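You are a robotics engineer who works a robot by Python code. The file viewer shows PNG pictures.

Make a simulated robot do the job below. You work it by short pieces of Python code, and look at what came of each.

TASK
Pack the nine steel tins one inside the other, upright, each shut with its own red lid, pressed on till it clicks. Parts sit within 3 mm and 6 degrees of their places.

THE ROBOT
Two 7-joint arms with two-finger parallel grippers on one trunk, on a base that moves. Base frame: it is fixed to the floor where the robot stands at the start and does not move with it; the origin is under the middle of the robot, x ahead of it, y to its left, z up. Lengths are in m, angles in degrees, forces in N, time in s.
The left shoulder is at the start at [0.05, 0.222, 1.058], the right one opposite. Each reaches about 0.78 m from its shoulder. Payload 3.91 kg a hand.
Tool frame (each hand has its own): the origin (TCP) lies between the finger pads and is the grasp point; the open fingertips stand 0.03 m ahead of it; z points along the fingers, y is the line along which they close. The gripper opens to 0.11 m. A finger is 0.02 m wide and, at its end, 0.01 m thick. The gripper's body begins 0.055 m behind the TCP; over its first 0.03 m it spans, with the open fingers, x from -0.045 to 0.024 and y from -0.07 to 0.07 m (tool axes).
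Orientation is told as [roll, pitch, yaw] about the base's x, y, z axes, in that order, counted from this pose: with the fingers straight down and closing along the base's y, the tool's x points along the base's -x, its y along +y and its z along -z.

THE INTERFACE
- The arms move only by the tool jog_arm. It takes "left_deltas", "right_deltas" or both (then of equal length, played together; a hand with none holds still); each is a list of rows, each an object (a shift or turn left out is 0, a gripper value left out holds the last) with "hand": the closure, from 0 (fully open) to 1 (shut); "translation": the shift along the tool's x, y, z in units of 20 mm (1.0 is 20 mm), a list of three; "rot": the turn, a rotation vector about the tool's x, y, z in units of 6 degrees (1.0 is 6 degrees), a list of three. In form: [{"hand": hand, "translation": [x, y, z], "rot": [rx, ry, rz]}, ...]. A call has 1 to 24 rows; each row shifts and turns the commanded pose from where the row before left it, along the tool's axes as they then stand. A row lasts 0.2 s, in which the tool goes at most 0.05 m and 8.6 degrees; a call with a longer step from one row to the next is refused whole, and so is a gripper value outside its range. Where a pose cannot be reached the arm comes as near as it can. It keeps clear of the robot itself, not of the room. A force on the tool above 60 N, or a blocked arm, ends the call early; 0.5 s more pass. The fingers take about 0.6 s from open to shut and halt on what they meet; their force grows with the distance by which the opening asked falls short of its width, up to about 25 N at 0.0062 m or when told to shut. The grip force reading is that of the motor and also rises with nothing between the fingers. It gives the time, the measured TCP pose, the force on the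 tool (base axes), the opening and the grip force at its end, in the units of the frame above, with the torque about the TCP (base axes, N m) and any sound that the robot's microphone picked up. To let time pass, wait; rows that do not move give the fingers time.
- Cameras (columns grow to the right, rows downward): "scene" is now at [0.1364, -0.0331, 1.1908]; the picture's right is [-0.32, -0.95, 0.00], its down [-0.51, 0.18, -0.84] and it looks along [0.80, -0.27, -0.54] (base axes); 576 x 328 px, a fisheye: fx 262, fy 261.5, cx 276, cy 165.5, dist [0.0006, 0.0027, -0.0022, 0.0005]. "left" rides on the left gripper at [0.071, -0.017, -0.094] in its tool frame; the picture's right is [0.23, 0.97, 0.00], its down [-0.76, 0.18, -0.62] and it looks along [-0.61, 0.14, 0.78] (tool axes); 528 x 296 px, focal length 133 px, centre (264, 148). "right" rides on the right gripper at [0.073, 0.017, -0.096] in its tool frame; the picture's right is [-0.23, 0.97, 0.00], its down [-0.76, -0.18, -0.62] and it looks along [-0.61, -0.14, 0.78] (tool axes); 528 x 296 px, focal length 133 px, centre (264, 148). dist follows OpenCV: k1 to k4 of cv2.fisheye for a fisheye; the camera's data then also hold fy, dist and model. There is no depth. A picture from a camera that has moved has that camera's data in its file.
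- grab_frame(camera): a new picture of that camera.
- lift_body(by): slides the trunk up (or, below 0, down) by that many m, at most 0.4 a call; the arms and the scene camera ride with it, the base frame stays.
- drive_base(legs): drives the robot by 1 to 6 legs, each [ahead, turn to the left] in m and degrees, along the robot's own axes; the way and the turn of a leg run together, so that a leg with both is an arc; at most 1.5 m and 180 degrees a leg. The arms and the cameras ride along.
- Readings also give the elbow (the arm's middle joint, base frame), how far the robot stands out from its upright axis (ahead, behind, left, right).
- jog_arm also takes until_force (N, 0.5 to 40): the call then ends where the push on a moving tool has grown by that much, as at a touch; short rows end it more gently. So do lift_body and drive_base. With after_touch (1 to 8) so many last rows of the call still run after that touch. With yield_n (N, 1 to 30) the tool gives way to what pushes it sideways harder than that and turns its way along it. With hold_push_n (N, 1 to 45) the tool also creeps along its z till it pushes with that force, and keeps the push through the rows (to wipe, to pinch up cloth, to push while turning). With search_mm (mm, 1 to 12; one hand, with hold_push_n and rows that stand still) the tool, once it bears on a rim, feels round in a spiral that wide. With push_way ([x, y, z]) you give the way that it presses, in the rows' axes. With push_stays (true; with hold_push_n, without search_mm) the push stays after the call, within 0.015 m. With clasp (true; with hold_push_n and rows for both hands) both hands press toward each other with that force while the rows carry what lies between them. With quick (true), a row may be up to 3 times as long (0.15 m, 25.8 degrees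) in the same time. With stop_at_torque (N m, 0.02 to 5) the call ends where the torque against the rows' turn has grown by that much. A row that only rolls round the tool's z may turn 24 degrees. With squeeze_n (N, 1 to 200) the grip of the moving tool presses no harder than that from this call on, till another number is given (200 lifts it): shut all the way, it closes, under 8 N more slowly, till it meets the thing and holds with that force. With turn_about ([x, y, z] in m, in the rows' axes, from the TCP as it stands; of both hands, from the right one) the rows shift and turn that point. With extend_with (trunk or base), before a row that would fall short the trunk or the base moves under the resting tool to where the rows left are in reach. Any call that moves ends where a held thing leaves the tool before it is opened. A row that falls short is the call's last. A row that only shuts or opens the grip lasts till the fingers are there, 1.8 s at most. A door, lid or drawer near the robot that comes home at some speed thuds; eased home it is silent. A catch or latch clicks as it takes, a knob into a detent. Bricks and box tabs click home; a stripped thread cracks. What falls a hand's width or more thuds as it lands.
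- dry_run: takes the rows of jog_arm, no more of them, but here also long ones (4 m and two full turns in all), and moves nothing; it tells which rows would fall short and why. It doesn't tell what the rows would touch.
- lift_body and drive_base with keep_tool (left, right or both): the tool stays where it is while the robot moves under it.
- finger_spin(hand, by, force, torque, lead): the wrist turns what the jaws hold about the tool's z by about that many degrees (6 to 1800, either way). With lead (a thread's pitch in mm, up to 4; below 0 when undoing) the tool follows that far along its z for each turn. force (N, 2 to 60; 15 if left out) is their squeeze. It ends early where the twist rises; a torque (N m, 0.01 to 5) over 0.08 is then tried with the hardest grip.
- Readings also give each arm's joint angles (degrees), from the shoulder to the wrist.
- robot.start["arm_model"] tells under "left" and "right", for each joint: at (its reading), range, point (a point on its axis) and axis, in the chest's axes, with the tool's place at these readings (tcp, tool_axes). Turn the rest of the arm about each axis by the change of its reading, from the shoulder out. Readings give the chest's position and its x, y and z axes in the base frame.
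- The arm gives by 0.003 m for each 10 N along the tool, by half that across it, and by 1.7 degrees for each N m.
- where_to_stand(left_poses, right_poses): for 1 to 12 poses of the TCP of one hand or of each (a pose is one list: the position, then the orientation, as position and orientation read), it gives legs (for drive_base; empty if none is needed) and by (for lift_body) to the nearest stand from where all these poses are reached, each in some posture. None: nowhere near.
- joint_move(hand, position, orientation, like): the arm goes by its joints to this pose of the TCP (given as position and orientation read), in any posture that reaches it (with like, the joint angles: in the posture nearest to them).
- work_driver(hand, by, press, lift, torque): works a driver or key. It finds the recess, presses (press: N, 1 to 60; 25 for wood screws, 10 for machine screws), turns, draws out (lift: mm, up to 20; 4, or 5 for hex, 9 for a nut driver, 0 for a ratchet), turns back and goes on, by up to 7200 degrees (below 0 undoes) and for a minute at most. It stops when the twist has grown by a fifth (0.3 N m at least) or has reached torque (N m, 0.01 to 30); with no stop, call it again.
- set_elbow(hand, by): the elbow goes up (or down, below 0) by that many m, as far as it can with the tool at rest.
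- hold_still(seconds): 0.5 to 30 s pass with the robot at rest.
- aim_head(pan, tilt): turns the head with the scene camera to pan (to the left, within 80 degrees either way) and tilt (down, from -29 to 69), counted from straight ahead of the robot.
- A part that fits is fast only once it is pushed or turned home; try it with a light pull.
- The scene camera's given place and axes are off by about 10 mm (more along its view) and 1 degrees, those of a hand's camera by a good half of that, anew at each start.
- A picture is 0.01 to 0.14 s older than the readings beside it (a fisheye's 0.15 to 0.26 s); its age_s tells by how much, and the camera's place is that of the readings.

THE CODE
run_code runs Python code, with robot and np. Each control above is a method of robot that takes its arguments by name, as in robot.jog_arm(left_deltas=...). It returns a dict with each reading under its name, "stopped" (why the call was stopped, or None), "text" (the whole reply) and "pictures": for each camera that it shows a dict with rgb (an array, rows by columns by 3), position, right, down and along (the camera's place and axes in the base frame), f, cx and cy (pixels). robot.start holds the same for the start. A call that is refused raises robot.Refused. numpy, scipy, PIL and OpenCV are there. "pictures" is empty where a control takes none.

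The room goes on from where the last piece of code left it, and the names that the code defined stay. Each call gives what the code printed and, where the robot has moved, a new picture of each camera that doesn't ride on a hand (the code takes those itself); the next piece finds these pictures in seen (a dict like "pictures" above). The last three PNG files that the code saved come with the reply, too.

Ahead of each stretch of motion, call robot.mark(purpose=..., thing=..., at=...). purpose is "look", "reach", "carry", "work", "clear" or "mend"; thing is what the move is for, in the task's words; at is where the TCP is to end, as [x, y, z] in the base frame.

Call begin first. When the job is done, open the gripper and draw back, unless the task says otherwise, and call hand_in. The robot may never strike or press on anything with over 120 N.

Request:
begin()

```text
The code runs in /workdir/runs/start0.
time: 0.0
left_position: [0.4022, -0.0342, 1.1612]
left_orientation: [0.0, 0.0, 0.1]
left_contact_force: [0.6, 0.8, -0.6]
left_ft_torque: [-0.02, 0.03, 0.0]
left_finger_gap: 0.1102
left_gripper_force: 0.0
left_joint angles: [122.3, -0.2, -76.9, 60.9, -65.6, 115.2, -109.4]
left_elbow: [0.296, 0.2018, 1.223]
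right_position: [0.257, -0.3112, 1.1637]
right_orientation: [0.0, 0.1, 0.0]
right_contact_force: [-1.1, 0.3, -0.5]
right_ft_torque: [-0.02, 0.02, 0.0]
right_finger_gap: 0.11
right_gripper_force: 0.0
right_joint angles: [4.9, 122.0, 39.0, 109.3, -40.9, 113.1, -139.8]
right_elbow: [0.0489, -0.4678, 1.2268]
trunk travel left (down, up): [-0.3, 0.182]
robot x, y, heading: [0.0012, 0.0004, 0.1]
stands out: [0.447, 0.293, 0.293, 0.542]
chest position: [0.0001, 0.0005, 1.0585]
chest axes: [[1.0, 0.0, 0.0], [0.0, 1.0, 0.0], [0.0, 0.0, 1.0]]
head pan, tilt: [-18.9, 32.7]
at 0 s; pictures: scene
```

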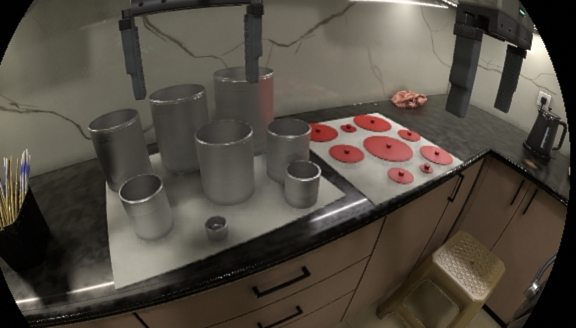

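```python
import numpy as np, cv2, json
from PIL import Image
s=robot.start
for k,v in s.items():
    if k not in('pictures',): print(k, v if k!='text' else '')
P={}
for c in ['scene','left','right']:
    r=robot.grab_frame(camera=c)
    p=r['pictures'][c]; P[c]=p
    print(c,{k:v for k,v in p.items() if k!='rgb'})
    im=Image.fromarray(p['rgb']); im.resize((im.width*3,im.height*3),Image.LANCZOS).save(f'{c}0.png')
```

```text
stopped None
text 
time 0.0
left_position [0.4022, -0.0342, 1.1612]
left_orientation [0.0, 0.0, 0.1]
left_contact_force [0.6, 0.8, -0.6]
left_ft_torque [-0.02, 0.03, 0.0]
left_finger_gap 0.1102
left_gripper_force 0.0
left_joint angles [122.3, -0.2, -76.9, 60.9, -65.6, 115.2, -109.4]
left_elbow [0.296, 0.2018, 1.223]
right_position [0.257, -0.3112, 1.1637]
right_orientation [0.0, 0.1, 0.0]
right_contact_force [-1.1, 0.3, -0.5]
right_ft_torque [-0.02, 0.02, 0.0]
right_finger_gap 0.11
right_gripper_force 0.0
right_joint angles [4.9, 122.0, 39.0, 109.3, -40.9, 113.1, -139.8]
right_elbow [0.0489, -0.4678, 1.2268]
trunk travel left (down, up) [-0.3, 0.182]
robot x, y, heading [0.0012, 0.0004, 0.1]
stands out [0.447, 0.293, 0.293, 0.542]
chest position [0.0001, 0.0005, 1.0585]
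chest axes [[1.0, 0.0, 0.0], [0.0, 1.0, 0.0], [0.0, 0.0, 1.0]]
head pan, tilt [-18.9, 32.7]
arm_model {'left': {'at': [122.25, -0.19, -76.85, 60.95, -65.6, 115.16, -109.43], 'range': [[-66.0, 170.0], [-23.0, 147.0], [-147.0, 147.0], [2.0, 144.0], [-164.0, 164.0], [-115.0, 115.0], [-172.0, 172.0]], 'point': [[0.05, 0.1578, 0.0], [0.05, 0.2222, 0.0], [0.1255, 0.2219, 0.0476], [0.2992, 0.2018, 0.1626], [0.343, 0.1326, 0.2094], [0.4022, -0.0344, 0.2928], [0.4022, -0.0345, 0.2378]], 'axis': [[0.0, -1.0, 0.0], [-0.5337, 0.0, 0.8457], [-0.8457, 0.0033, -0.5337], [0.5191, -0.2275, -0.8239], [-0.3022, 0.8528, -0.4259], [0.9425, 0.3341, 0.0002], [-0.0004, 0.0007, 1.0]], 'slides': [False, False, False, False, False, False, False], 'tcp': [0.4023, -0.0345, 0.1028], 'tool_axes': [[-1.0, -0.0015, -0.0004], [-0.0015, 1.0, -0.0007], [0.0004, -0.0007, -1.0]]}, 'right': {'at': [4.92, 121.99, 39.05, 109.26, -40.91, 113.07, -139.78], 'range': [[-66.0, 170.0], [-23.0, 147.0], [-147.0, 147.0], [2.0, 144.0], [-164.0, 164.0], [-115.0, 115.0], [-172.0, 172.0]], 'point': [[0.05, -0.1578, 0.0], [0.05, -0.2222, 0.0], [0.0459, -0.298, 0.0471], [0.051, -0.468, 0.169], [0.1197, -0.427, 0.219], [0.2572, -0.3105, 0.2957], [0.2572, -0.3105, 0.2407]], 'axis': [[0.0, -1.0, 0.0], [-0.9963, 0.0, -0.0858], [-0.0455, -0.8482, 0.5278], [-0.6842, 0.4114, 0.6022], [0.7022, 0.5948, 0.3914], [-0.6462, 0.7632, -0.0005], [0.0, -0.0007, -1.0]], 'slides': [False, False, False, False, False, False, False], 'tcp': [0.2572, -0.3106, 0.1057], 'tool_axes': [[-1.0, -0.0006, 0.0], [-0.0006, 1.0, -0.0007], [0.0, -0.0007, -1.0]]}}
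scene {'position': array([ 0.1364, -0.0331,  1.1908]), 'right': array([-0.3246, -0.9458,  0.    ]), 'down': array([-0.5107,  0.1753, -0.8417]), 'along': array([ 0.7961, -0.2732, -0.54  ]), 'f': 262.0, 'cx': 276.0, 'cy': 165.5, 'fy': 261.5, 'dist': array([ 0.0006,  0.0027, -0.0022,  0.0005]), 'model': 'fisheye', 'age_s': 0.229}
left {'position': array([ 0.3316, -0.0502,  1.2534]), 'right': array([-0.2297,  0.9733, -0.0012]), 'down': array([0.7612, 0.1805, 0.6229]), 'along': array([ 0.6065,  0.1421, -0.7823]), 'f': 132.8, 'cx': 264.0, 'cy': 148.0, 'age_s': 0.025}
right {'position': array([ 0.1859, -0.2927,  1.2595]), 'right': array([ 2.263e-01,  9.741e-01, -1.000e-04]), 'down': array([ 0.7623, -0.177 ,  0.6225]), 'along': array([ 0.6064, -0.1409, -0.7826]), 'f': 132.8, 'cx': 264.0, 'cy': 148.0, 'age_s': 0.022}
at 0 s; pictures: scene0.png, left0.png, right0.png
```

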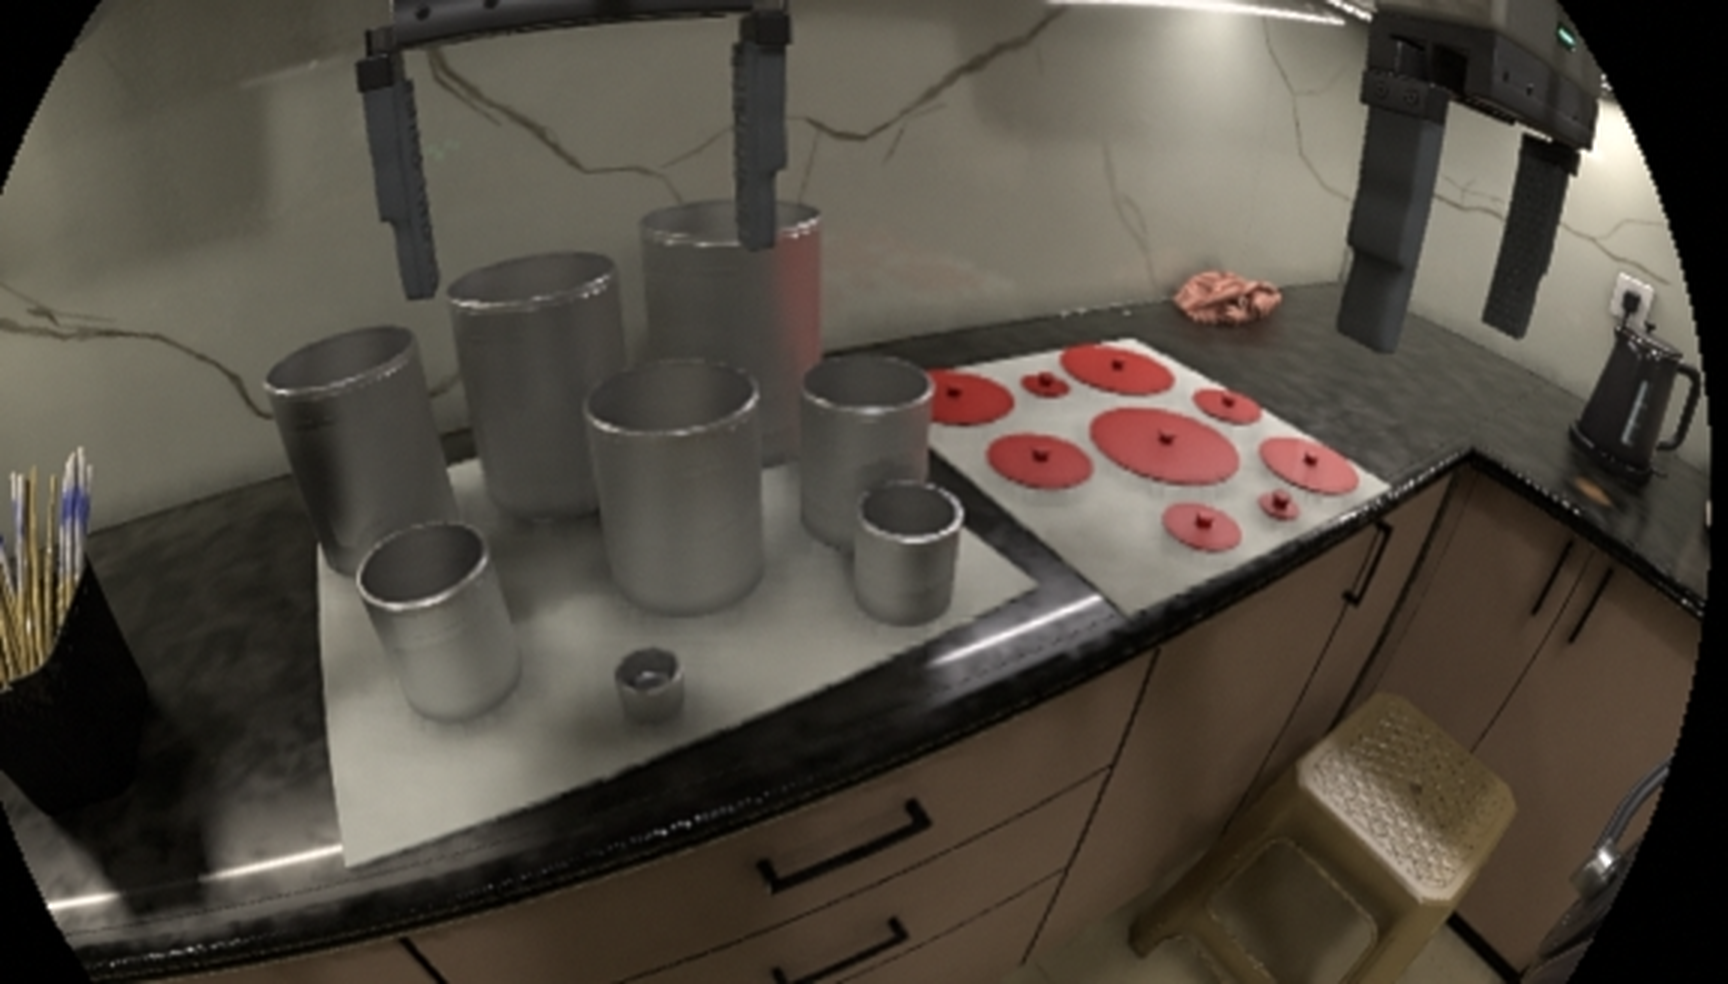

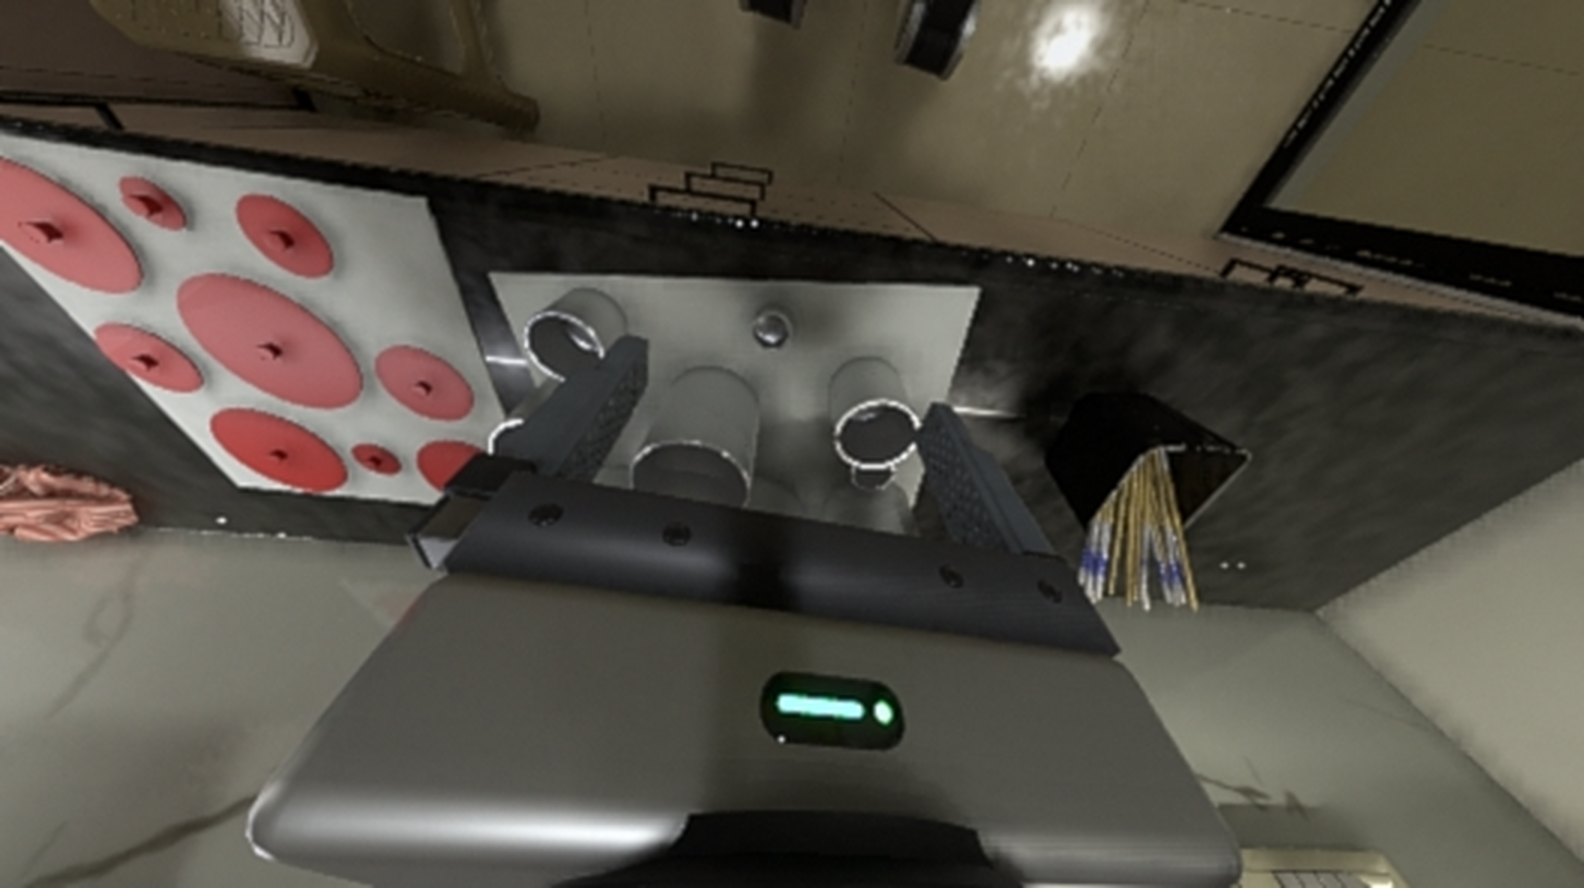

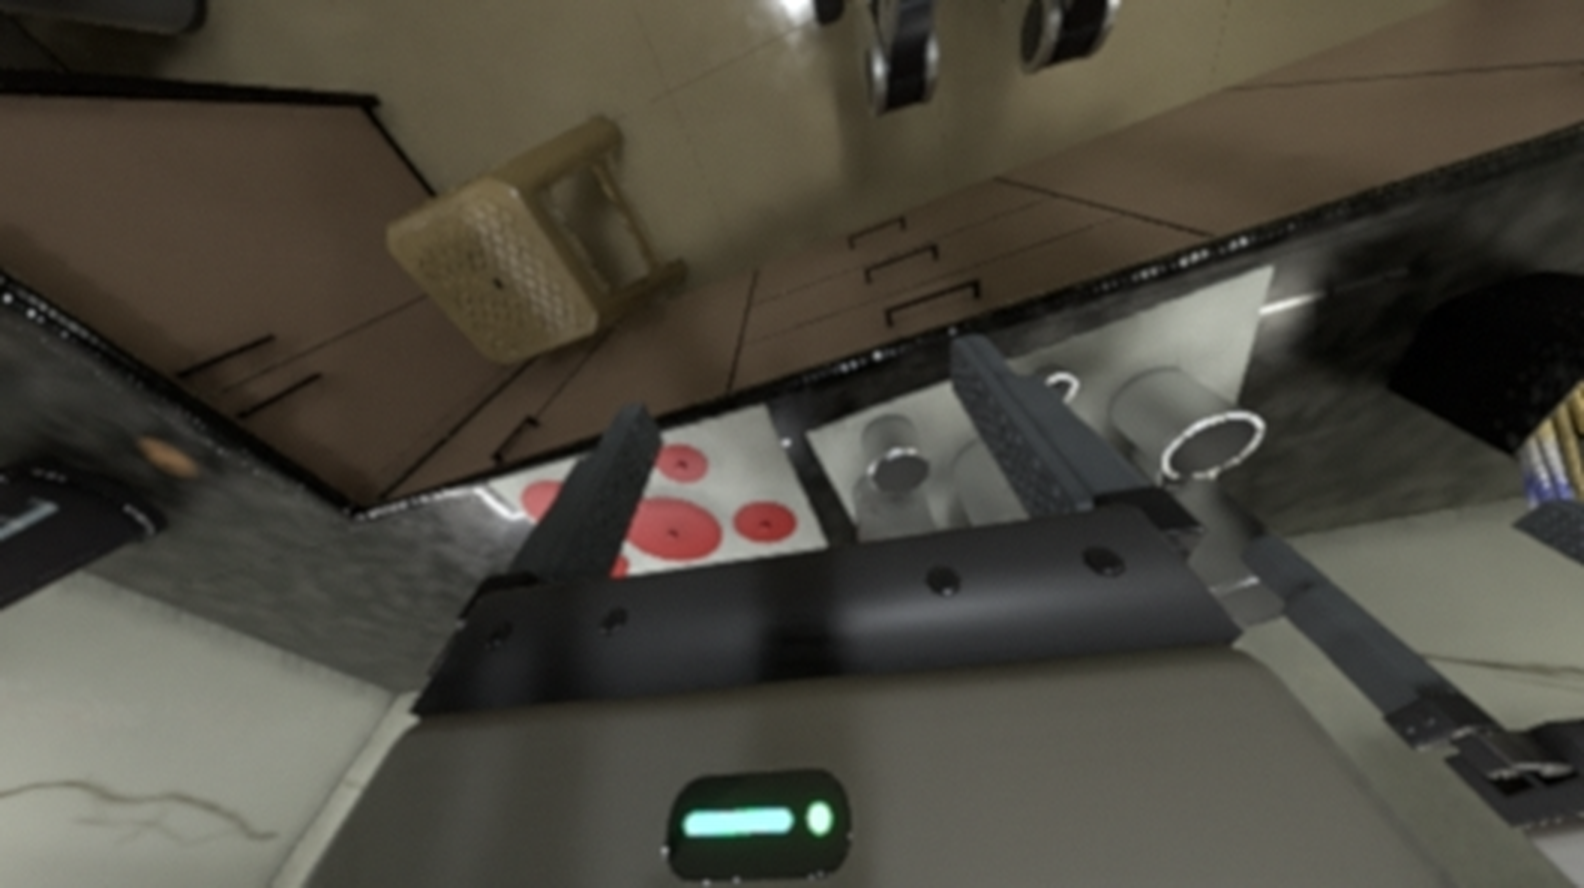

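```python
from scipy.spatial.transform import Rotation as Rot
from scipy.optimize import least_squares
def camR(p): return np.stack([p['right'],p['down'],p['along']],1)
def proj(p,X):
    X=np.atleast_2d(X); q=(X-p['position'])@camR(p)
    if p.get('model')=='fisheye':
        r=np.hypot(q[:,0],q[:,1]); th=np.arctan2(r,q[:,2]); k=p['dist']
        td=th*(1+k[0]*th**2+k[1]*th**4+k[2]*th**6+k[3]*th**8)
        return np.stack([p['cx']+p['f']*td*q[:,0]/r,p['cy']+p['fy']*td*q[:,1]/r],1)
    return np.stack([p['cx']+p['f']*q[:,0]/q[:,2],p['cy']+p['f']*q[:,1]/q[:,2]],1)
def ray(p,uv):
    uv=np.atleast_2d(np.array(uv,float))
    if p.get('model')=='fisheye':
        a=(uv[:,0]-p['cx'])/p['f']; b=(uv[:,1]-p['cy'])/p['fy']; td=np.hypot(a,b); th=td.copy(); k=p['dist']
        for _ in range(8): th=td/(1+k[0]*th**2+k[1]*th**4+k[2]*th**6+k[3]*th**8)
        q=np.stack([np.sin(th)*a/td,np.sin(th)*b/td,np.cos(th)],1)
    else:
        q=np.stack([(uv[:,0]-p['cx'])/p['f'],(uv[:,1]-p['cy'])/p['f'],np.ones(len(uv))],1)
    d=q@camR(p).T
    return d/np.linalg.norm(d,axis=1,keepdims=True)
def onz(p,uv,z):
    d=ray(p,uv); t=(z-p['position'][2])/d[:,2]; return p['position']+d*t[:,None]
def tri(obs):
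    A=np.zeros((3,3));b=np.zeros(3)
    for p,uv in obs:
        d=ray(p,uv)[0];M=np.eye(3)-np.outer(d,d);A+=M;b+=M@p['position']
    X=np.linalg.solve(A,b)
    return X,[np.round(proj(p,X)[0]-uv,1) for p,uv in obs]
S,L,R=P['scene'],P['left'],P['right']
np.set_printoptions(precision=4,suppress=True,linewidth=160)
f=lambda x,y:np.array([x/3-.5,y/3-.5])
pts={'matA_fr':[(S,f(1037,586)),(L,f(489,272)),(R,f(807,431))],
'matA_fl':[(S,f(346,866)),(L,f(980,287)),(R,f(1273,267))],
'matB_fl':[(S,f(1123,615)),(L,f(427,198)),(R,f(766,405))],
'matB_br':[(S,f(1134,339)),(L,f(238,486))],
'knob big':[(S,f(1166,436)),(L,f(268,351)),(R,f(674,533))],
'knob f':[(S,f(1204,519)),(L,f(280,239)),(R,f(682,464))],
'knob l':[(S,f(1041,453)),(L,f(421,389)),(R,f(765,524))],
}
for k,o in pts.items(): print(k,*tri(o))
a=robot.grab_frame(camera='scene')['pictures']['scene']['rgb'].astype(float)
print(np.abs(a-S['rgb']).mean())
def crop(p,box,sc,name,gam=1.0,draw=None,rot=False):
    x0,y0,x1,y1=box
    im=p['rgb'][y0:y1,x0:x1].astype(np.float32)
    im=cv2.resize(im,None,fx=sc,fy=sc,interpolation=cv2.INTER_CUBIC)
    im=(255*(np.clip(im,0,255)/255)**gam).astype(np.uint8).copy()
    for pts,col in (draw or []):
        for u in np.atleast_2d(pts):
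            if np.all(np.isfinite(u)) and np.abs(u).max()<5000: cv2.circle(im,(int((u[0]-x0+.5)*sc),int((u[1]-y0+.5)*sc)),1,col,-1)
    if rot: im=im[::-1,::-1]
    if name: Image.fromarray(im).save(name)
    return im
crop(S,(80,55,340,260),6,'a.png',0.8);crop(S,(290,100,480,200),8,'b.png');crop(L,(150,80,340,190),8,'c.png',0.7);
```

```text
matA_fr [ 0.5296 -0.3482  0.7956] [array([1.6, 2.4]), array([-0.6,  0.5]), array([0.9, 0.9])]
matA_fl [0.4148 0.1778 0.8068] [array([-1., -1.]), array([ 0.3, -0.5]), array([-1.1,  0.2])]
matB_fl [ 0.4697 -0.3923  0.7982] [array([1.6, 2.7]), array([-1.4,  1. ]), array([1.2, 0.6])]
matB_br [ 0.9243 -0.7532  0.8281] [array([ 0.6, -0.5]), array([ 1.4, -0.2])]
knob big [ 0.6842 -0.6179  0.8099] [array([2.4, 1.9]), array([0.1, 1. ]), array([1.1, 0.7])]
knob f [ 0.5398 -0.542   0.808 ] [array([1.9, 2.7]), array([-1.4,  0.7]), array([1.3, 1.1])]
knob l [ 0.7007 -0.4585  0.807 ] [array([1.8, 1.9]), array([-0. ,  0.6]), array([0.8, 0.8])]
0.793678014905149
at 0 s; pictures: a.png, b.png, c.png
```

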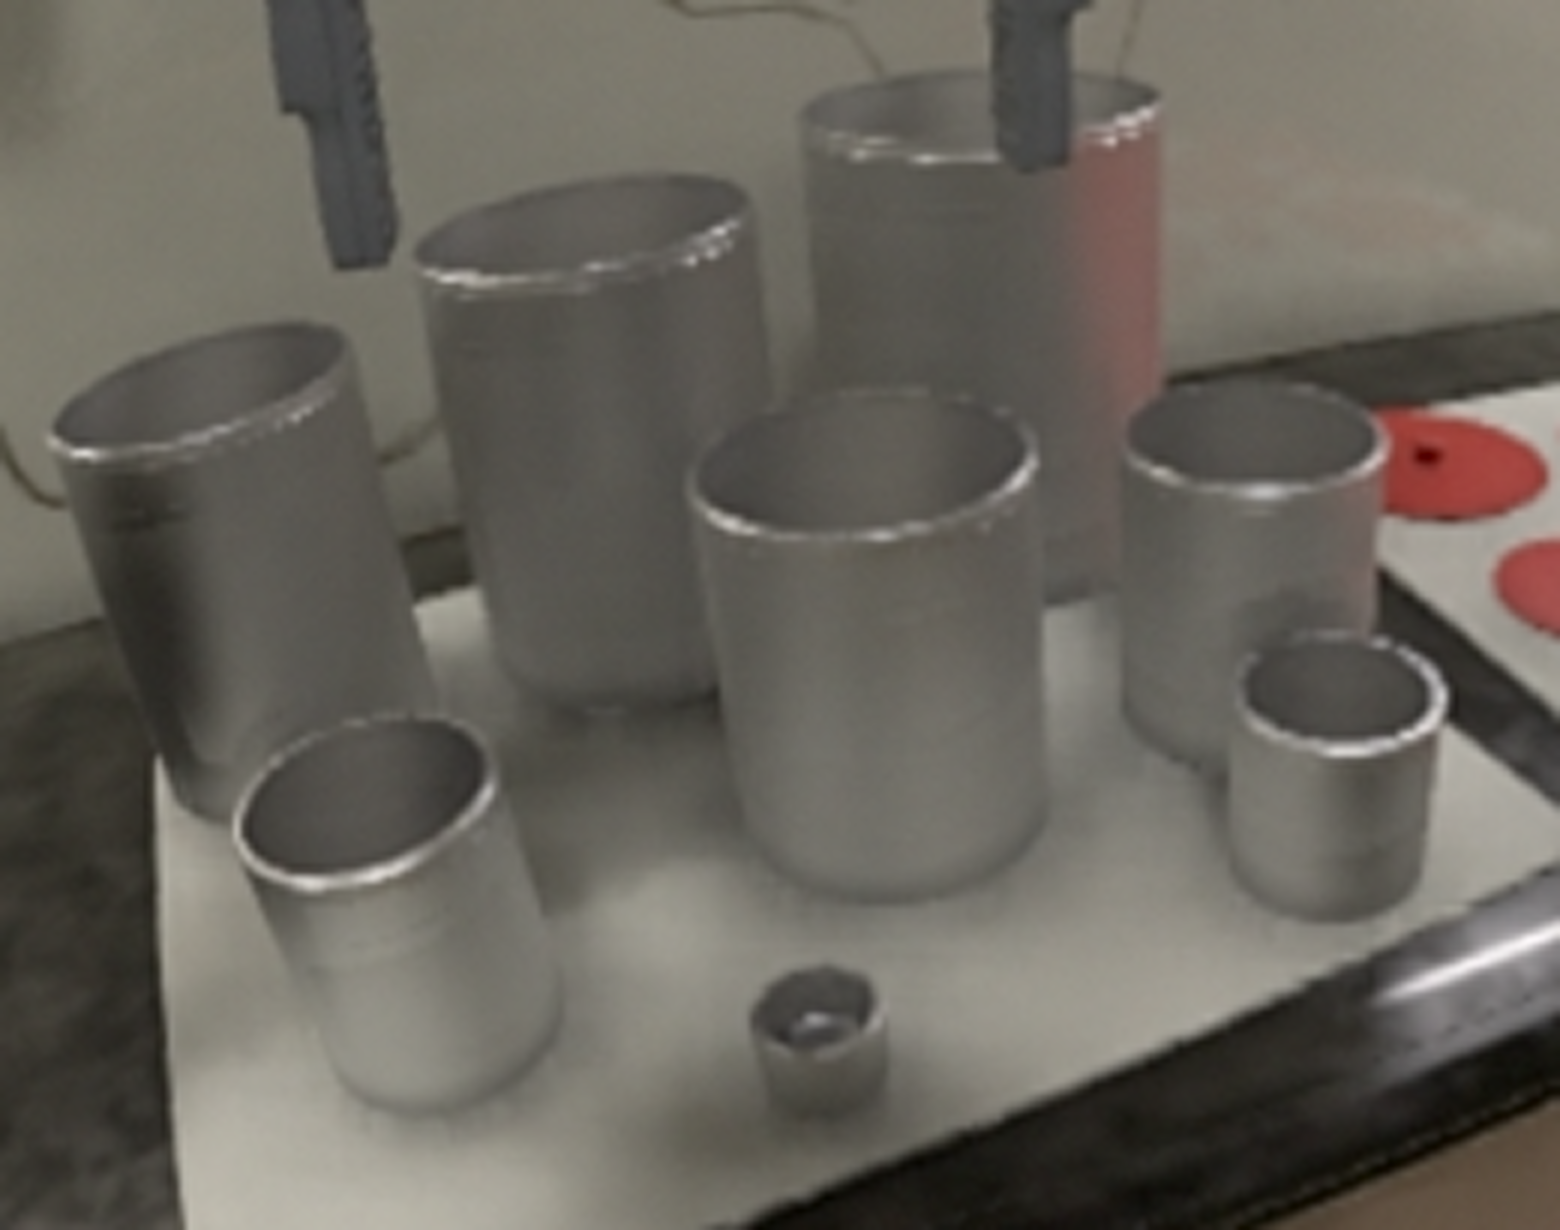

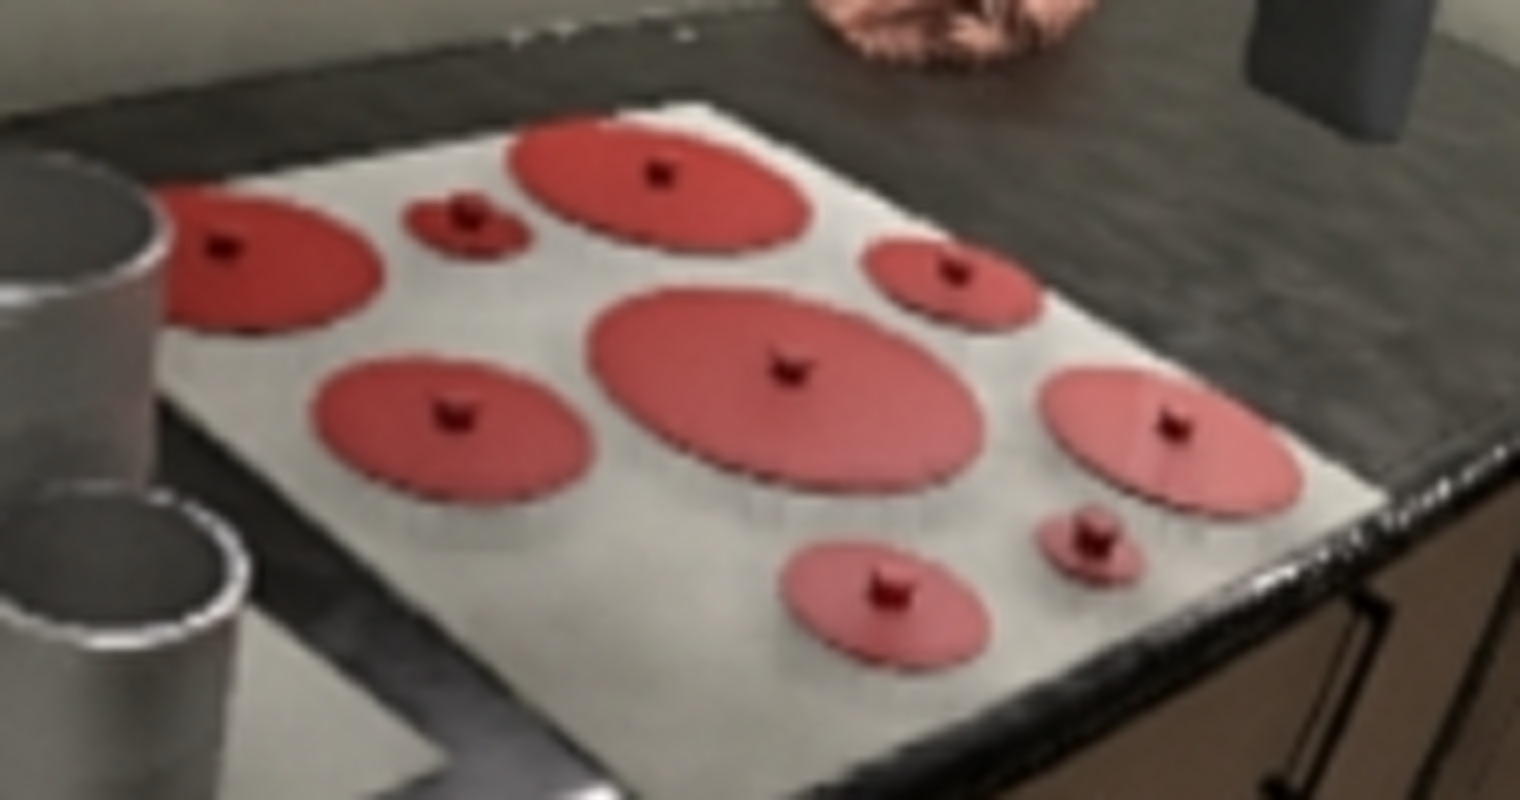

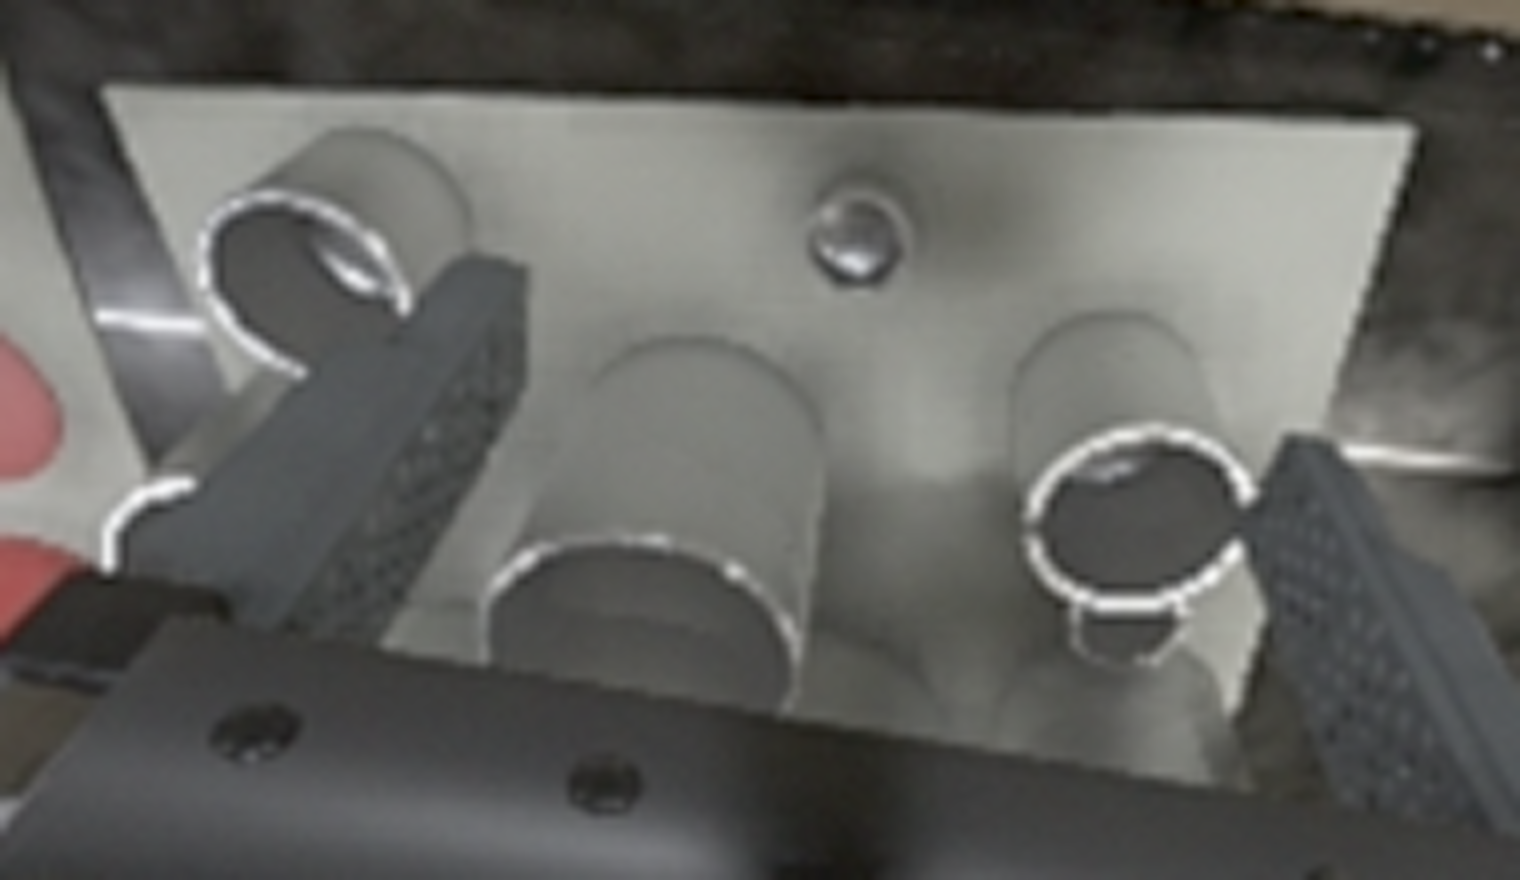

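```python
def grab(c,n=4):
    ps=[robot.grab_frame(camera=c)['pictures'][c] for _ in range(n)]
    p=dict(ps[-1]); p['rgb']=np.mean([q['rgb'].astype(np.float32) for q in ps],0); return p
S,L,R=grab('scene',6),grab('left',6),grab('right',6)
S0,L0,R0=S,L,R
def cp(box,sc,pts): return np.array(pts,float)/sc+np.array(box[:2])-.5
def circ(c,r,z,n=120):
    t=np.linspace(0,2*np.pi,n,endpoint=False); return np.stack([c[0]+r*np.cos(t),c[1]+r*np.sin(t),np.full(n,z)],1)
def cres(p,uv,c,r,z):
    X=onz(p,uv,z); d=X[:,:2]-np.array(c[:2]); n=np.linalg.norm(d,axis=1,keepdims=True)
    u=d/n
    Q=np.c_[np.array(c[:2])+u*r,np.full(len(u),z)]
    a=proj(p,Q); t=proj(p,Q+1e-4*np.c_[-u[:,1],u[:,0],np.zeros(len(u))])-a; t/=np.linalg.norm(t,axis=1,keepdims=True)
    e=uv-a
    return e[:,0]*t[:,1]-e[:,1]*t[:,0]
A=lambda pts:cp((80,55),6,pts)
T={
1:dict(top=A([(752,1015),(775,975),(822,965),(868,980),(887,1015),(860,1050),(820,1060),(775,1048)]),bot=A([(775,1103),(820,1118),(865,1105),(886,1075)])),
3:dict(top=A([(1233,690),(1270,645),(1335,632),(1410,652),(1449,700),(1410,745),(1345,758),(1270,738)]),bot=A([(1232,870),(1270,906),(1335,920),(1395,903),(1420,870)])),
4:dict(top=A([(234,830),(275,760),(340,721),(410,712),(475,728),(499,775),(465,832),(395,880),(320,895),(260,875)]),bot=A([(345,1080),(420,1110),(500,1090),(550,1045),(562,1005)])),
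5:dict(top=A([(1121,435),(1170,393),(1255,378),(1340,395),(1388,440),(1345,485),(1265,499),(1170,482)]),bot=A([(1122,715),(1160,752),(1210,772)])),
6:dict(top=A([(686,485),(730,428),(800,397),(880,387),(970,398),(1039,455),(1000,505),(900,540),(790,543),(720,525)]),bot=A([(745,845),(800,885),(890,902),(980,885),(1040,835)])),
7:dict(top=A([(48,440),(100,382),(200,338),(290,320),(348,345),(325,400),(230,440),(130,462),(75,462)]),bot=A([(180,800),(225,823)])),
8:dict(top=A([(413,258),(470,215),(570,183),(660,173),(735,183),(754,210),(710,252),(600,281),(500,290),(440,282)]),bot=A([(510,680),(560,708),(630,714),(705,700)])),
9:dict(top=A([(800,120),(850,88),(950,71),(1100,74),(1162,98),(1120,140),(950,164),(850,150)]),bot=A([(1050,606),(1110,595)])),
}
tin={}
for k,t in T.items():
    x0=onz(S,t['bot'],0.8).mean(0)
    r=least_squares(lambda v:np.r_[cres(S,t['top'],v[:2],v[2],v[3]),cres(S,t['bot'],v[:2],v[2]-0.001,0.80)],[x0[0]+0.005*k+.01,x0[1],0.012+0.009*k,0.8+0.03*k])
    tin[k]=r.x; print(k,r.x,'D',2*r.x[2],'H',r.x[3]-.8,np.abs(r.fun).max().round(2))
# lids
B=lambda pts:cp((290,100),8,pts)
LD={'a':B([(1036,540),(1060,515),(1125,535),(1143,567),(1105,586),(1060,572)]),
'b':B([(403,215),(435,198),(505,208),(535,238),(490,259),(430,243)]),
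'c':B([(780,580),(810,546),(860,540),(940,562),(991,622),(970,658),(915,669),(830,644)]),
'd':B([(861,262),(890,239),(1000,255),(1044,303),(990,331),(900,307)]),
'e':B([(310,408),(350,366),(420,356),(520,374),(595,445),(565,490),(490,504),(380,478)]),
'f':B([(1038,398),(1070,368),(1130,366),(1230,398),(1303,478),(1280,514),(1225,518),(1110,478)]),
'g':B([(180,185),(280,196),(360,230),(385,272),(340,320),(250,334),(180,328)]),
'h':B([(507,155),(540,122),(600,118),(720,138),(812,207),(780,247),(700,253),(580,222)]),
'i':B([(586,345),(620,298),(700,286),(830,305),(940,358),(986,430),(950,480),(860,493),(740,474),(630,415)])}
for k,t in LD.items():
    x0=onz(S,t,0.81).mean(0)
    r=least_squares(lambda v:cres(S,t,v[:2],v[2],0.81),[x0[0],x0[1],0.04]); print(k,r.x,2*r.x[2],np.abs(r.fun).max().round(2))
crop(L,(0,40,180,180),8,'c.png',1);
crop(S,(360,135,450,195),16,'b.png');
```

```text
1 [ 0.5113 -0.0369  0.0223  0.8285] D 0.04466919866963258 H 0.028544960858199353 0.86
3 [ 0.5651 -0.2415  0.0395  0.8763] D 0.07897133231532148 H 0.0762960289546144 0.7
4 [0.5755 0.1001 0.0484 0.9012] D 0.09687201591094488 H 0.10117504899996788 0.98
5 [ 0.7549 -0.301   0.1419  0.9486] D 0.2838989426014174 H 0.14862739790288548 10.62
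6 [ 0.6532 -0.0893  0.0654  0.9543] D 0.1307089533100574 H 0.15429701038216792 1.09
7 [0.7935 0.1856 0.0729 0.9787] D 0.14587628826280052 H 0.1787325285275876 1.54
8 [0.8335 0.0054 0.0802 1.0072] D 0.16032943524793847 H 0.2071583360128071 1.18
9 [ 0.8733 -0.1873  0.092   1.0279] D 0.18399329492823333 H 0.22787486286835623 1.16
a [ 0.5391 -0.6415  0.0232] 0.04633010552703058 0.38
b [ 0.8527 -0.5553  0.0311] 0.06222403915917652 0.4
c [ 0.5425 -0.5341  0.0392] 0.07836264762891301 0.29
d [ 0.7379 -0.76    0.047 ] 0.0939671188058616 0.75
e [ 0.6974 -0.4482  0.0549] 0.10979321738088127 0.31
f [ 0.5907 -0.7554  0.0627] 0.12532836701568328 0.36
g [ 0.8601 -0.4276  0.075 ] 0.15008907265242058 0.17
h [ 0.874  -0.6843  0.0794] 0.15887248718960018 0.58
i [ 0.6847 -0.6066  0.0866] 0.17323781961453774 0.41
at 0 s; pictures: c.png, b.png
```

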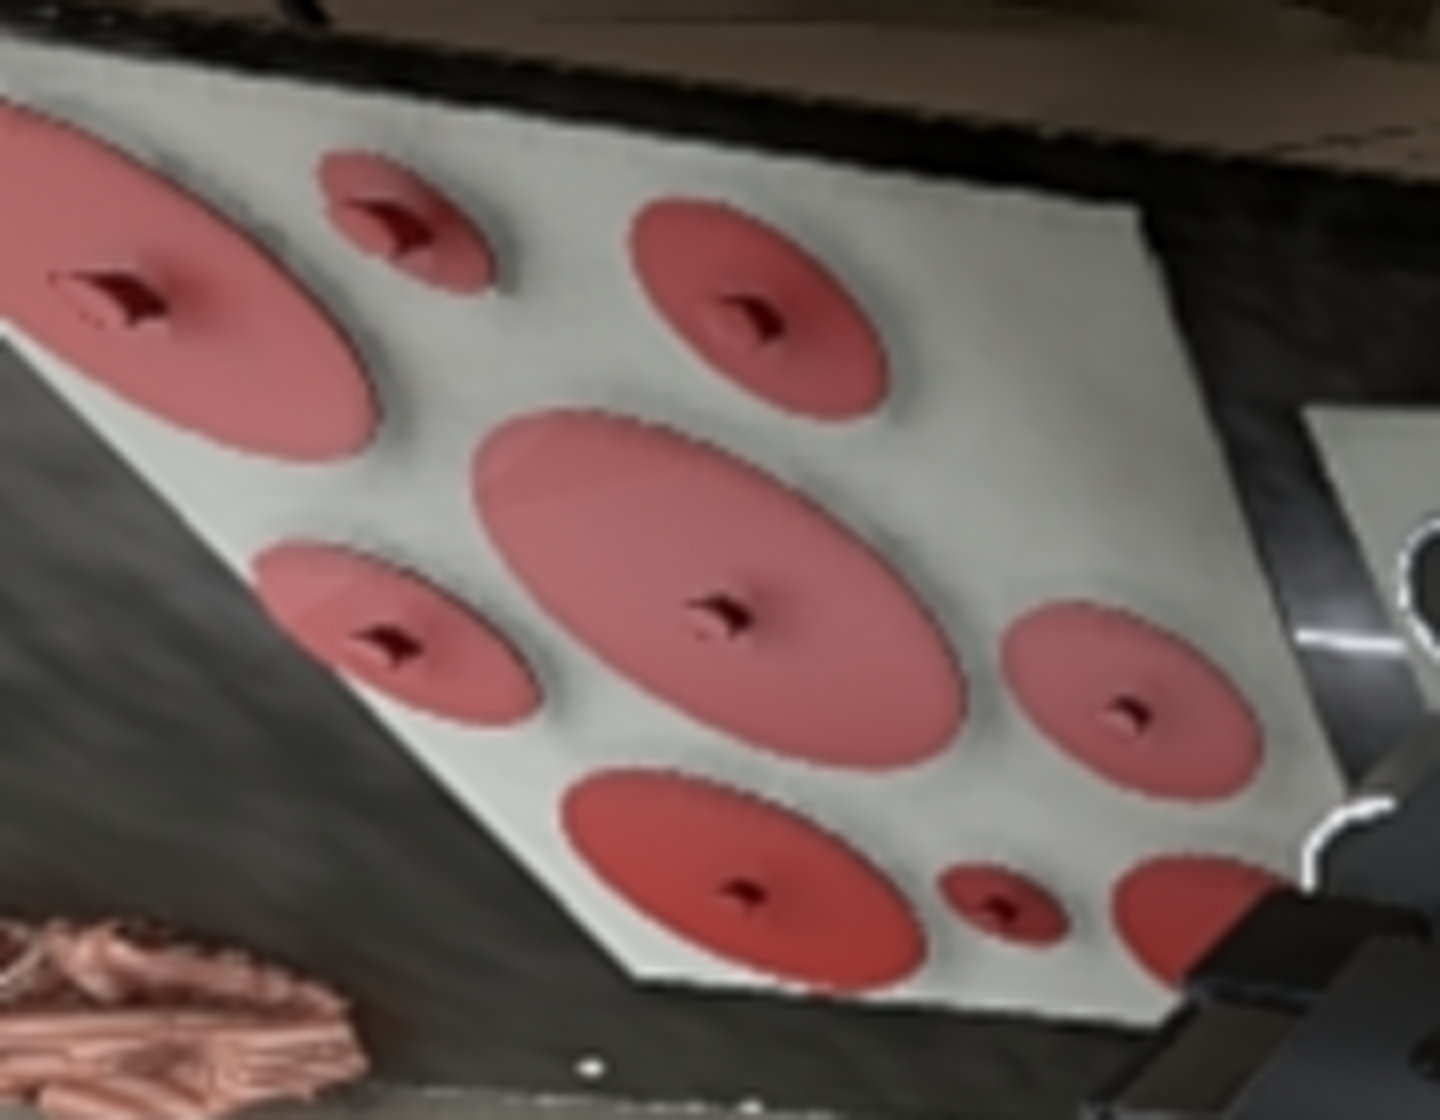

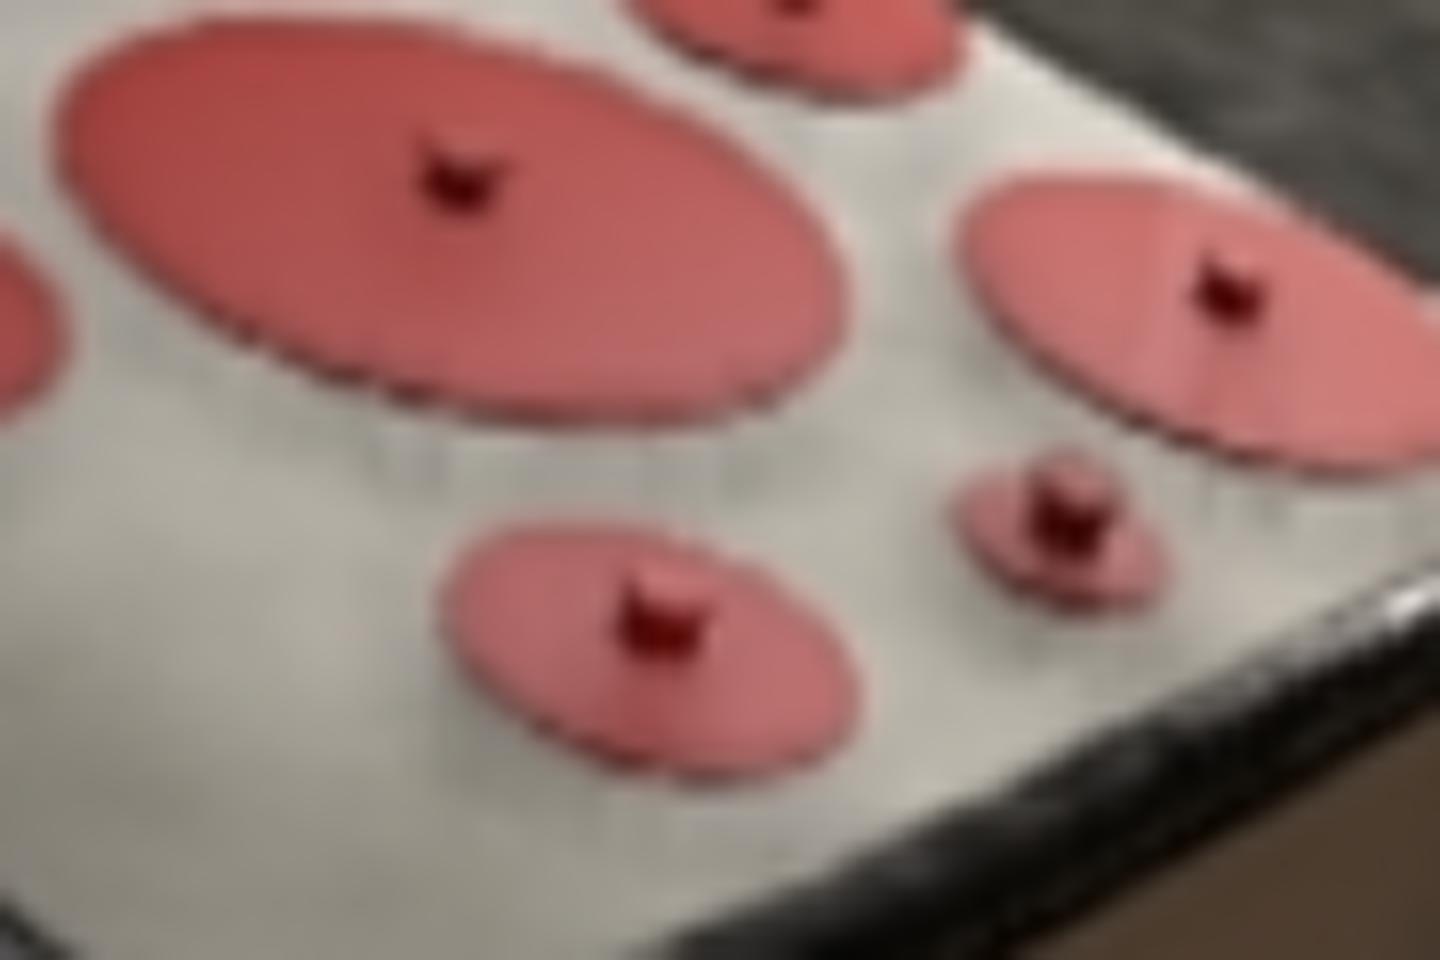

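```python
robot.mark(purpose='look',thing='headroom over the tins',at=[0.257,-0.311,1.164])
r=robot.aim_head(pan=-22,tilt=5)
S1=grab('scene',4)
crop(S1,(0,0,576,328),3,'a.png');
print({k:v for k,v in S1.items() if k!='rgb'})
```

```text
{'position': array([ 0.1392, -0.0398,  1.2421]), 'right': array([-0.373 , -0.9278,  0.    ]), 'down': array([-0.0814,  0.0327, -0.9961]), 'along': array([ 0.9243, -0.3715, -0.0878]), 'f': 262.0, 'cx': 276.0, 'cy': 165.5, 'fy': 261.5, 'dist': array([ 0.0006,  0.0027, -0.0022,  0.0005]), 'model': 'fisheye', 'age_s': 0.214}
at 1 s; pictures: scene, a.png
```

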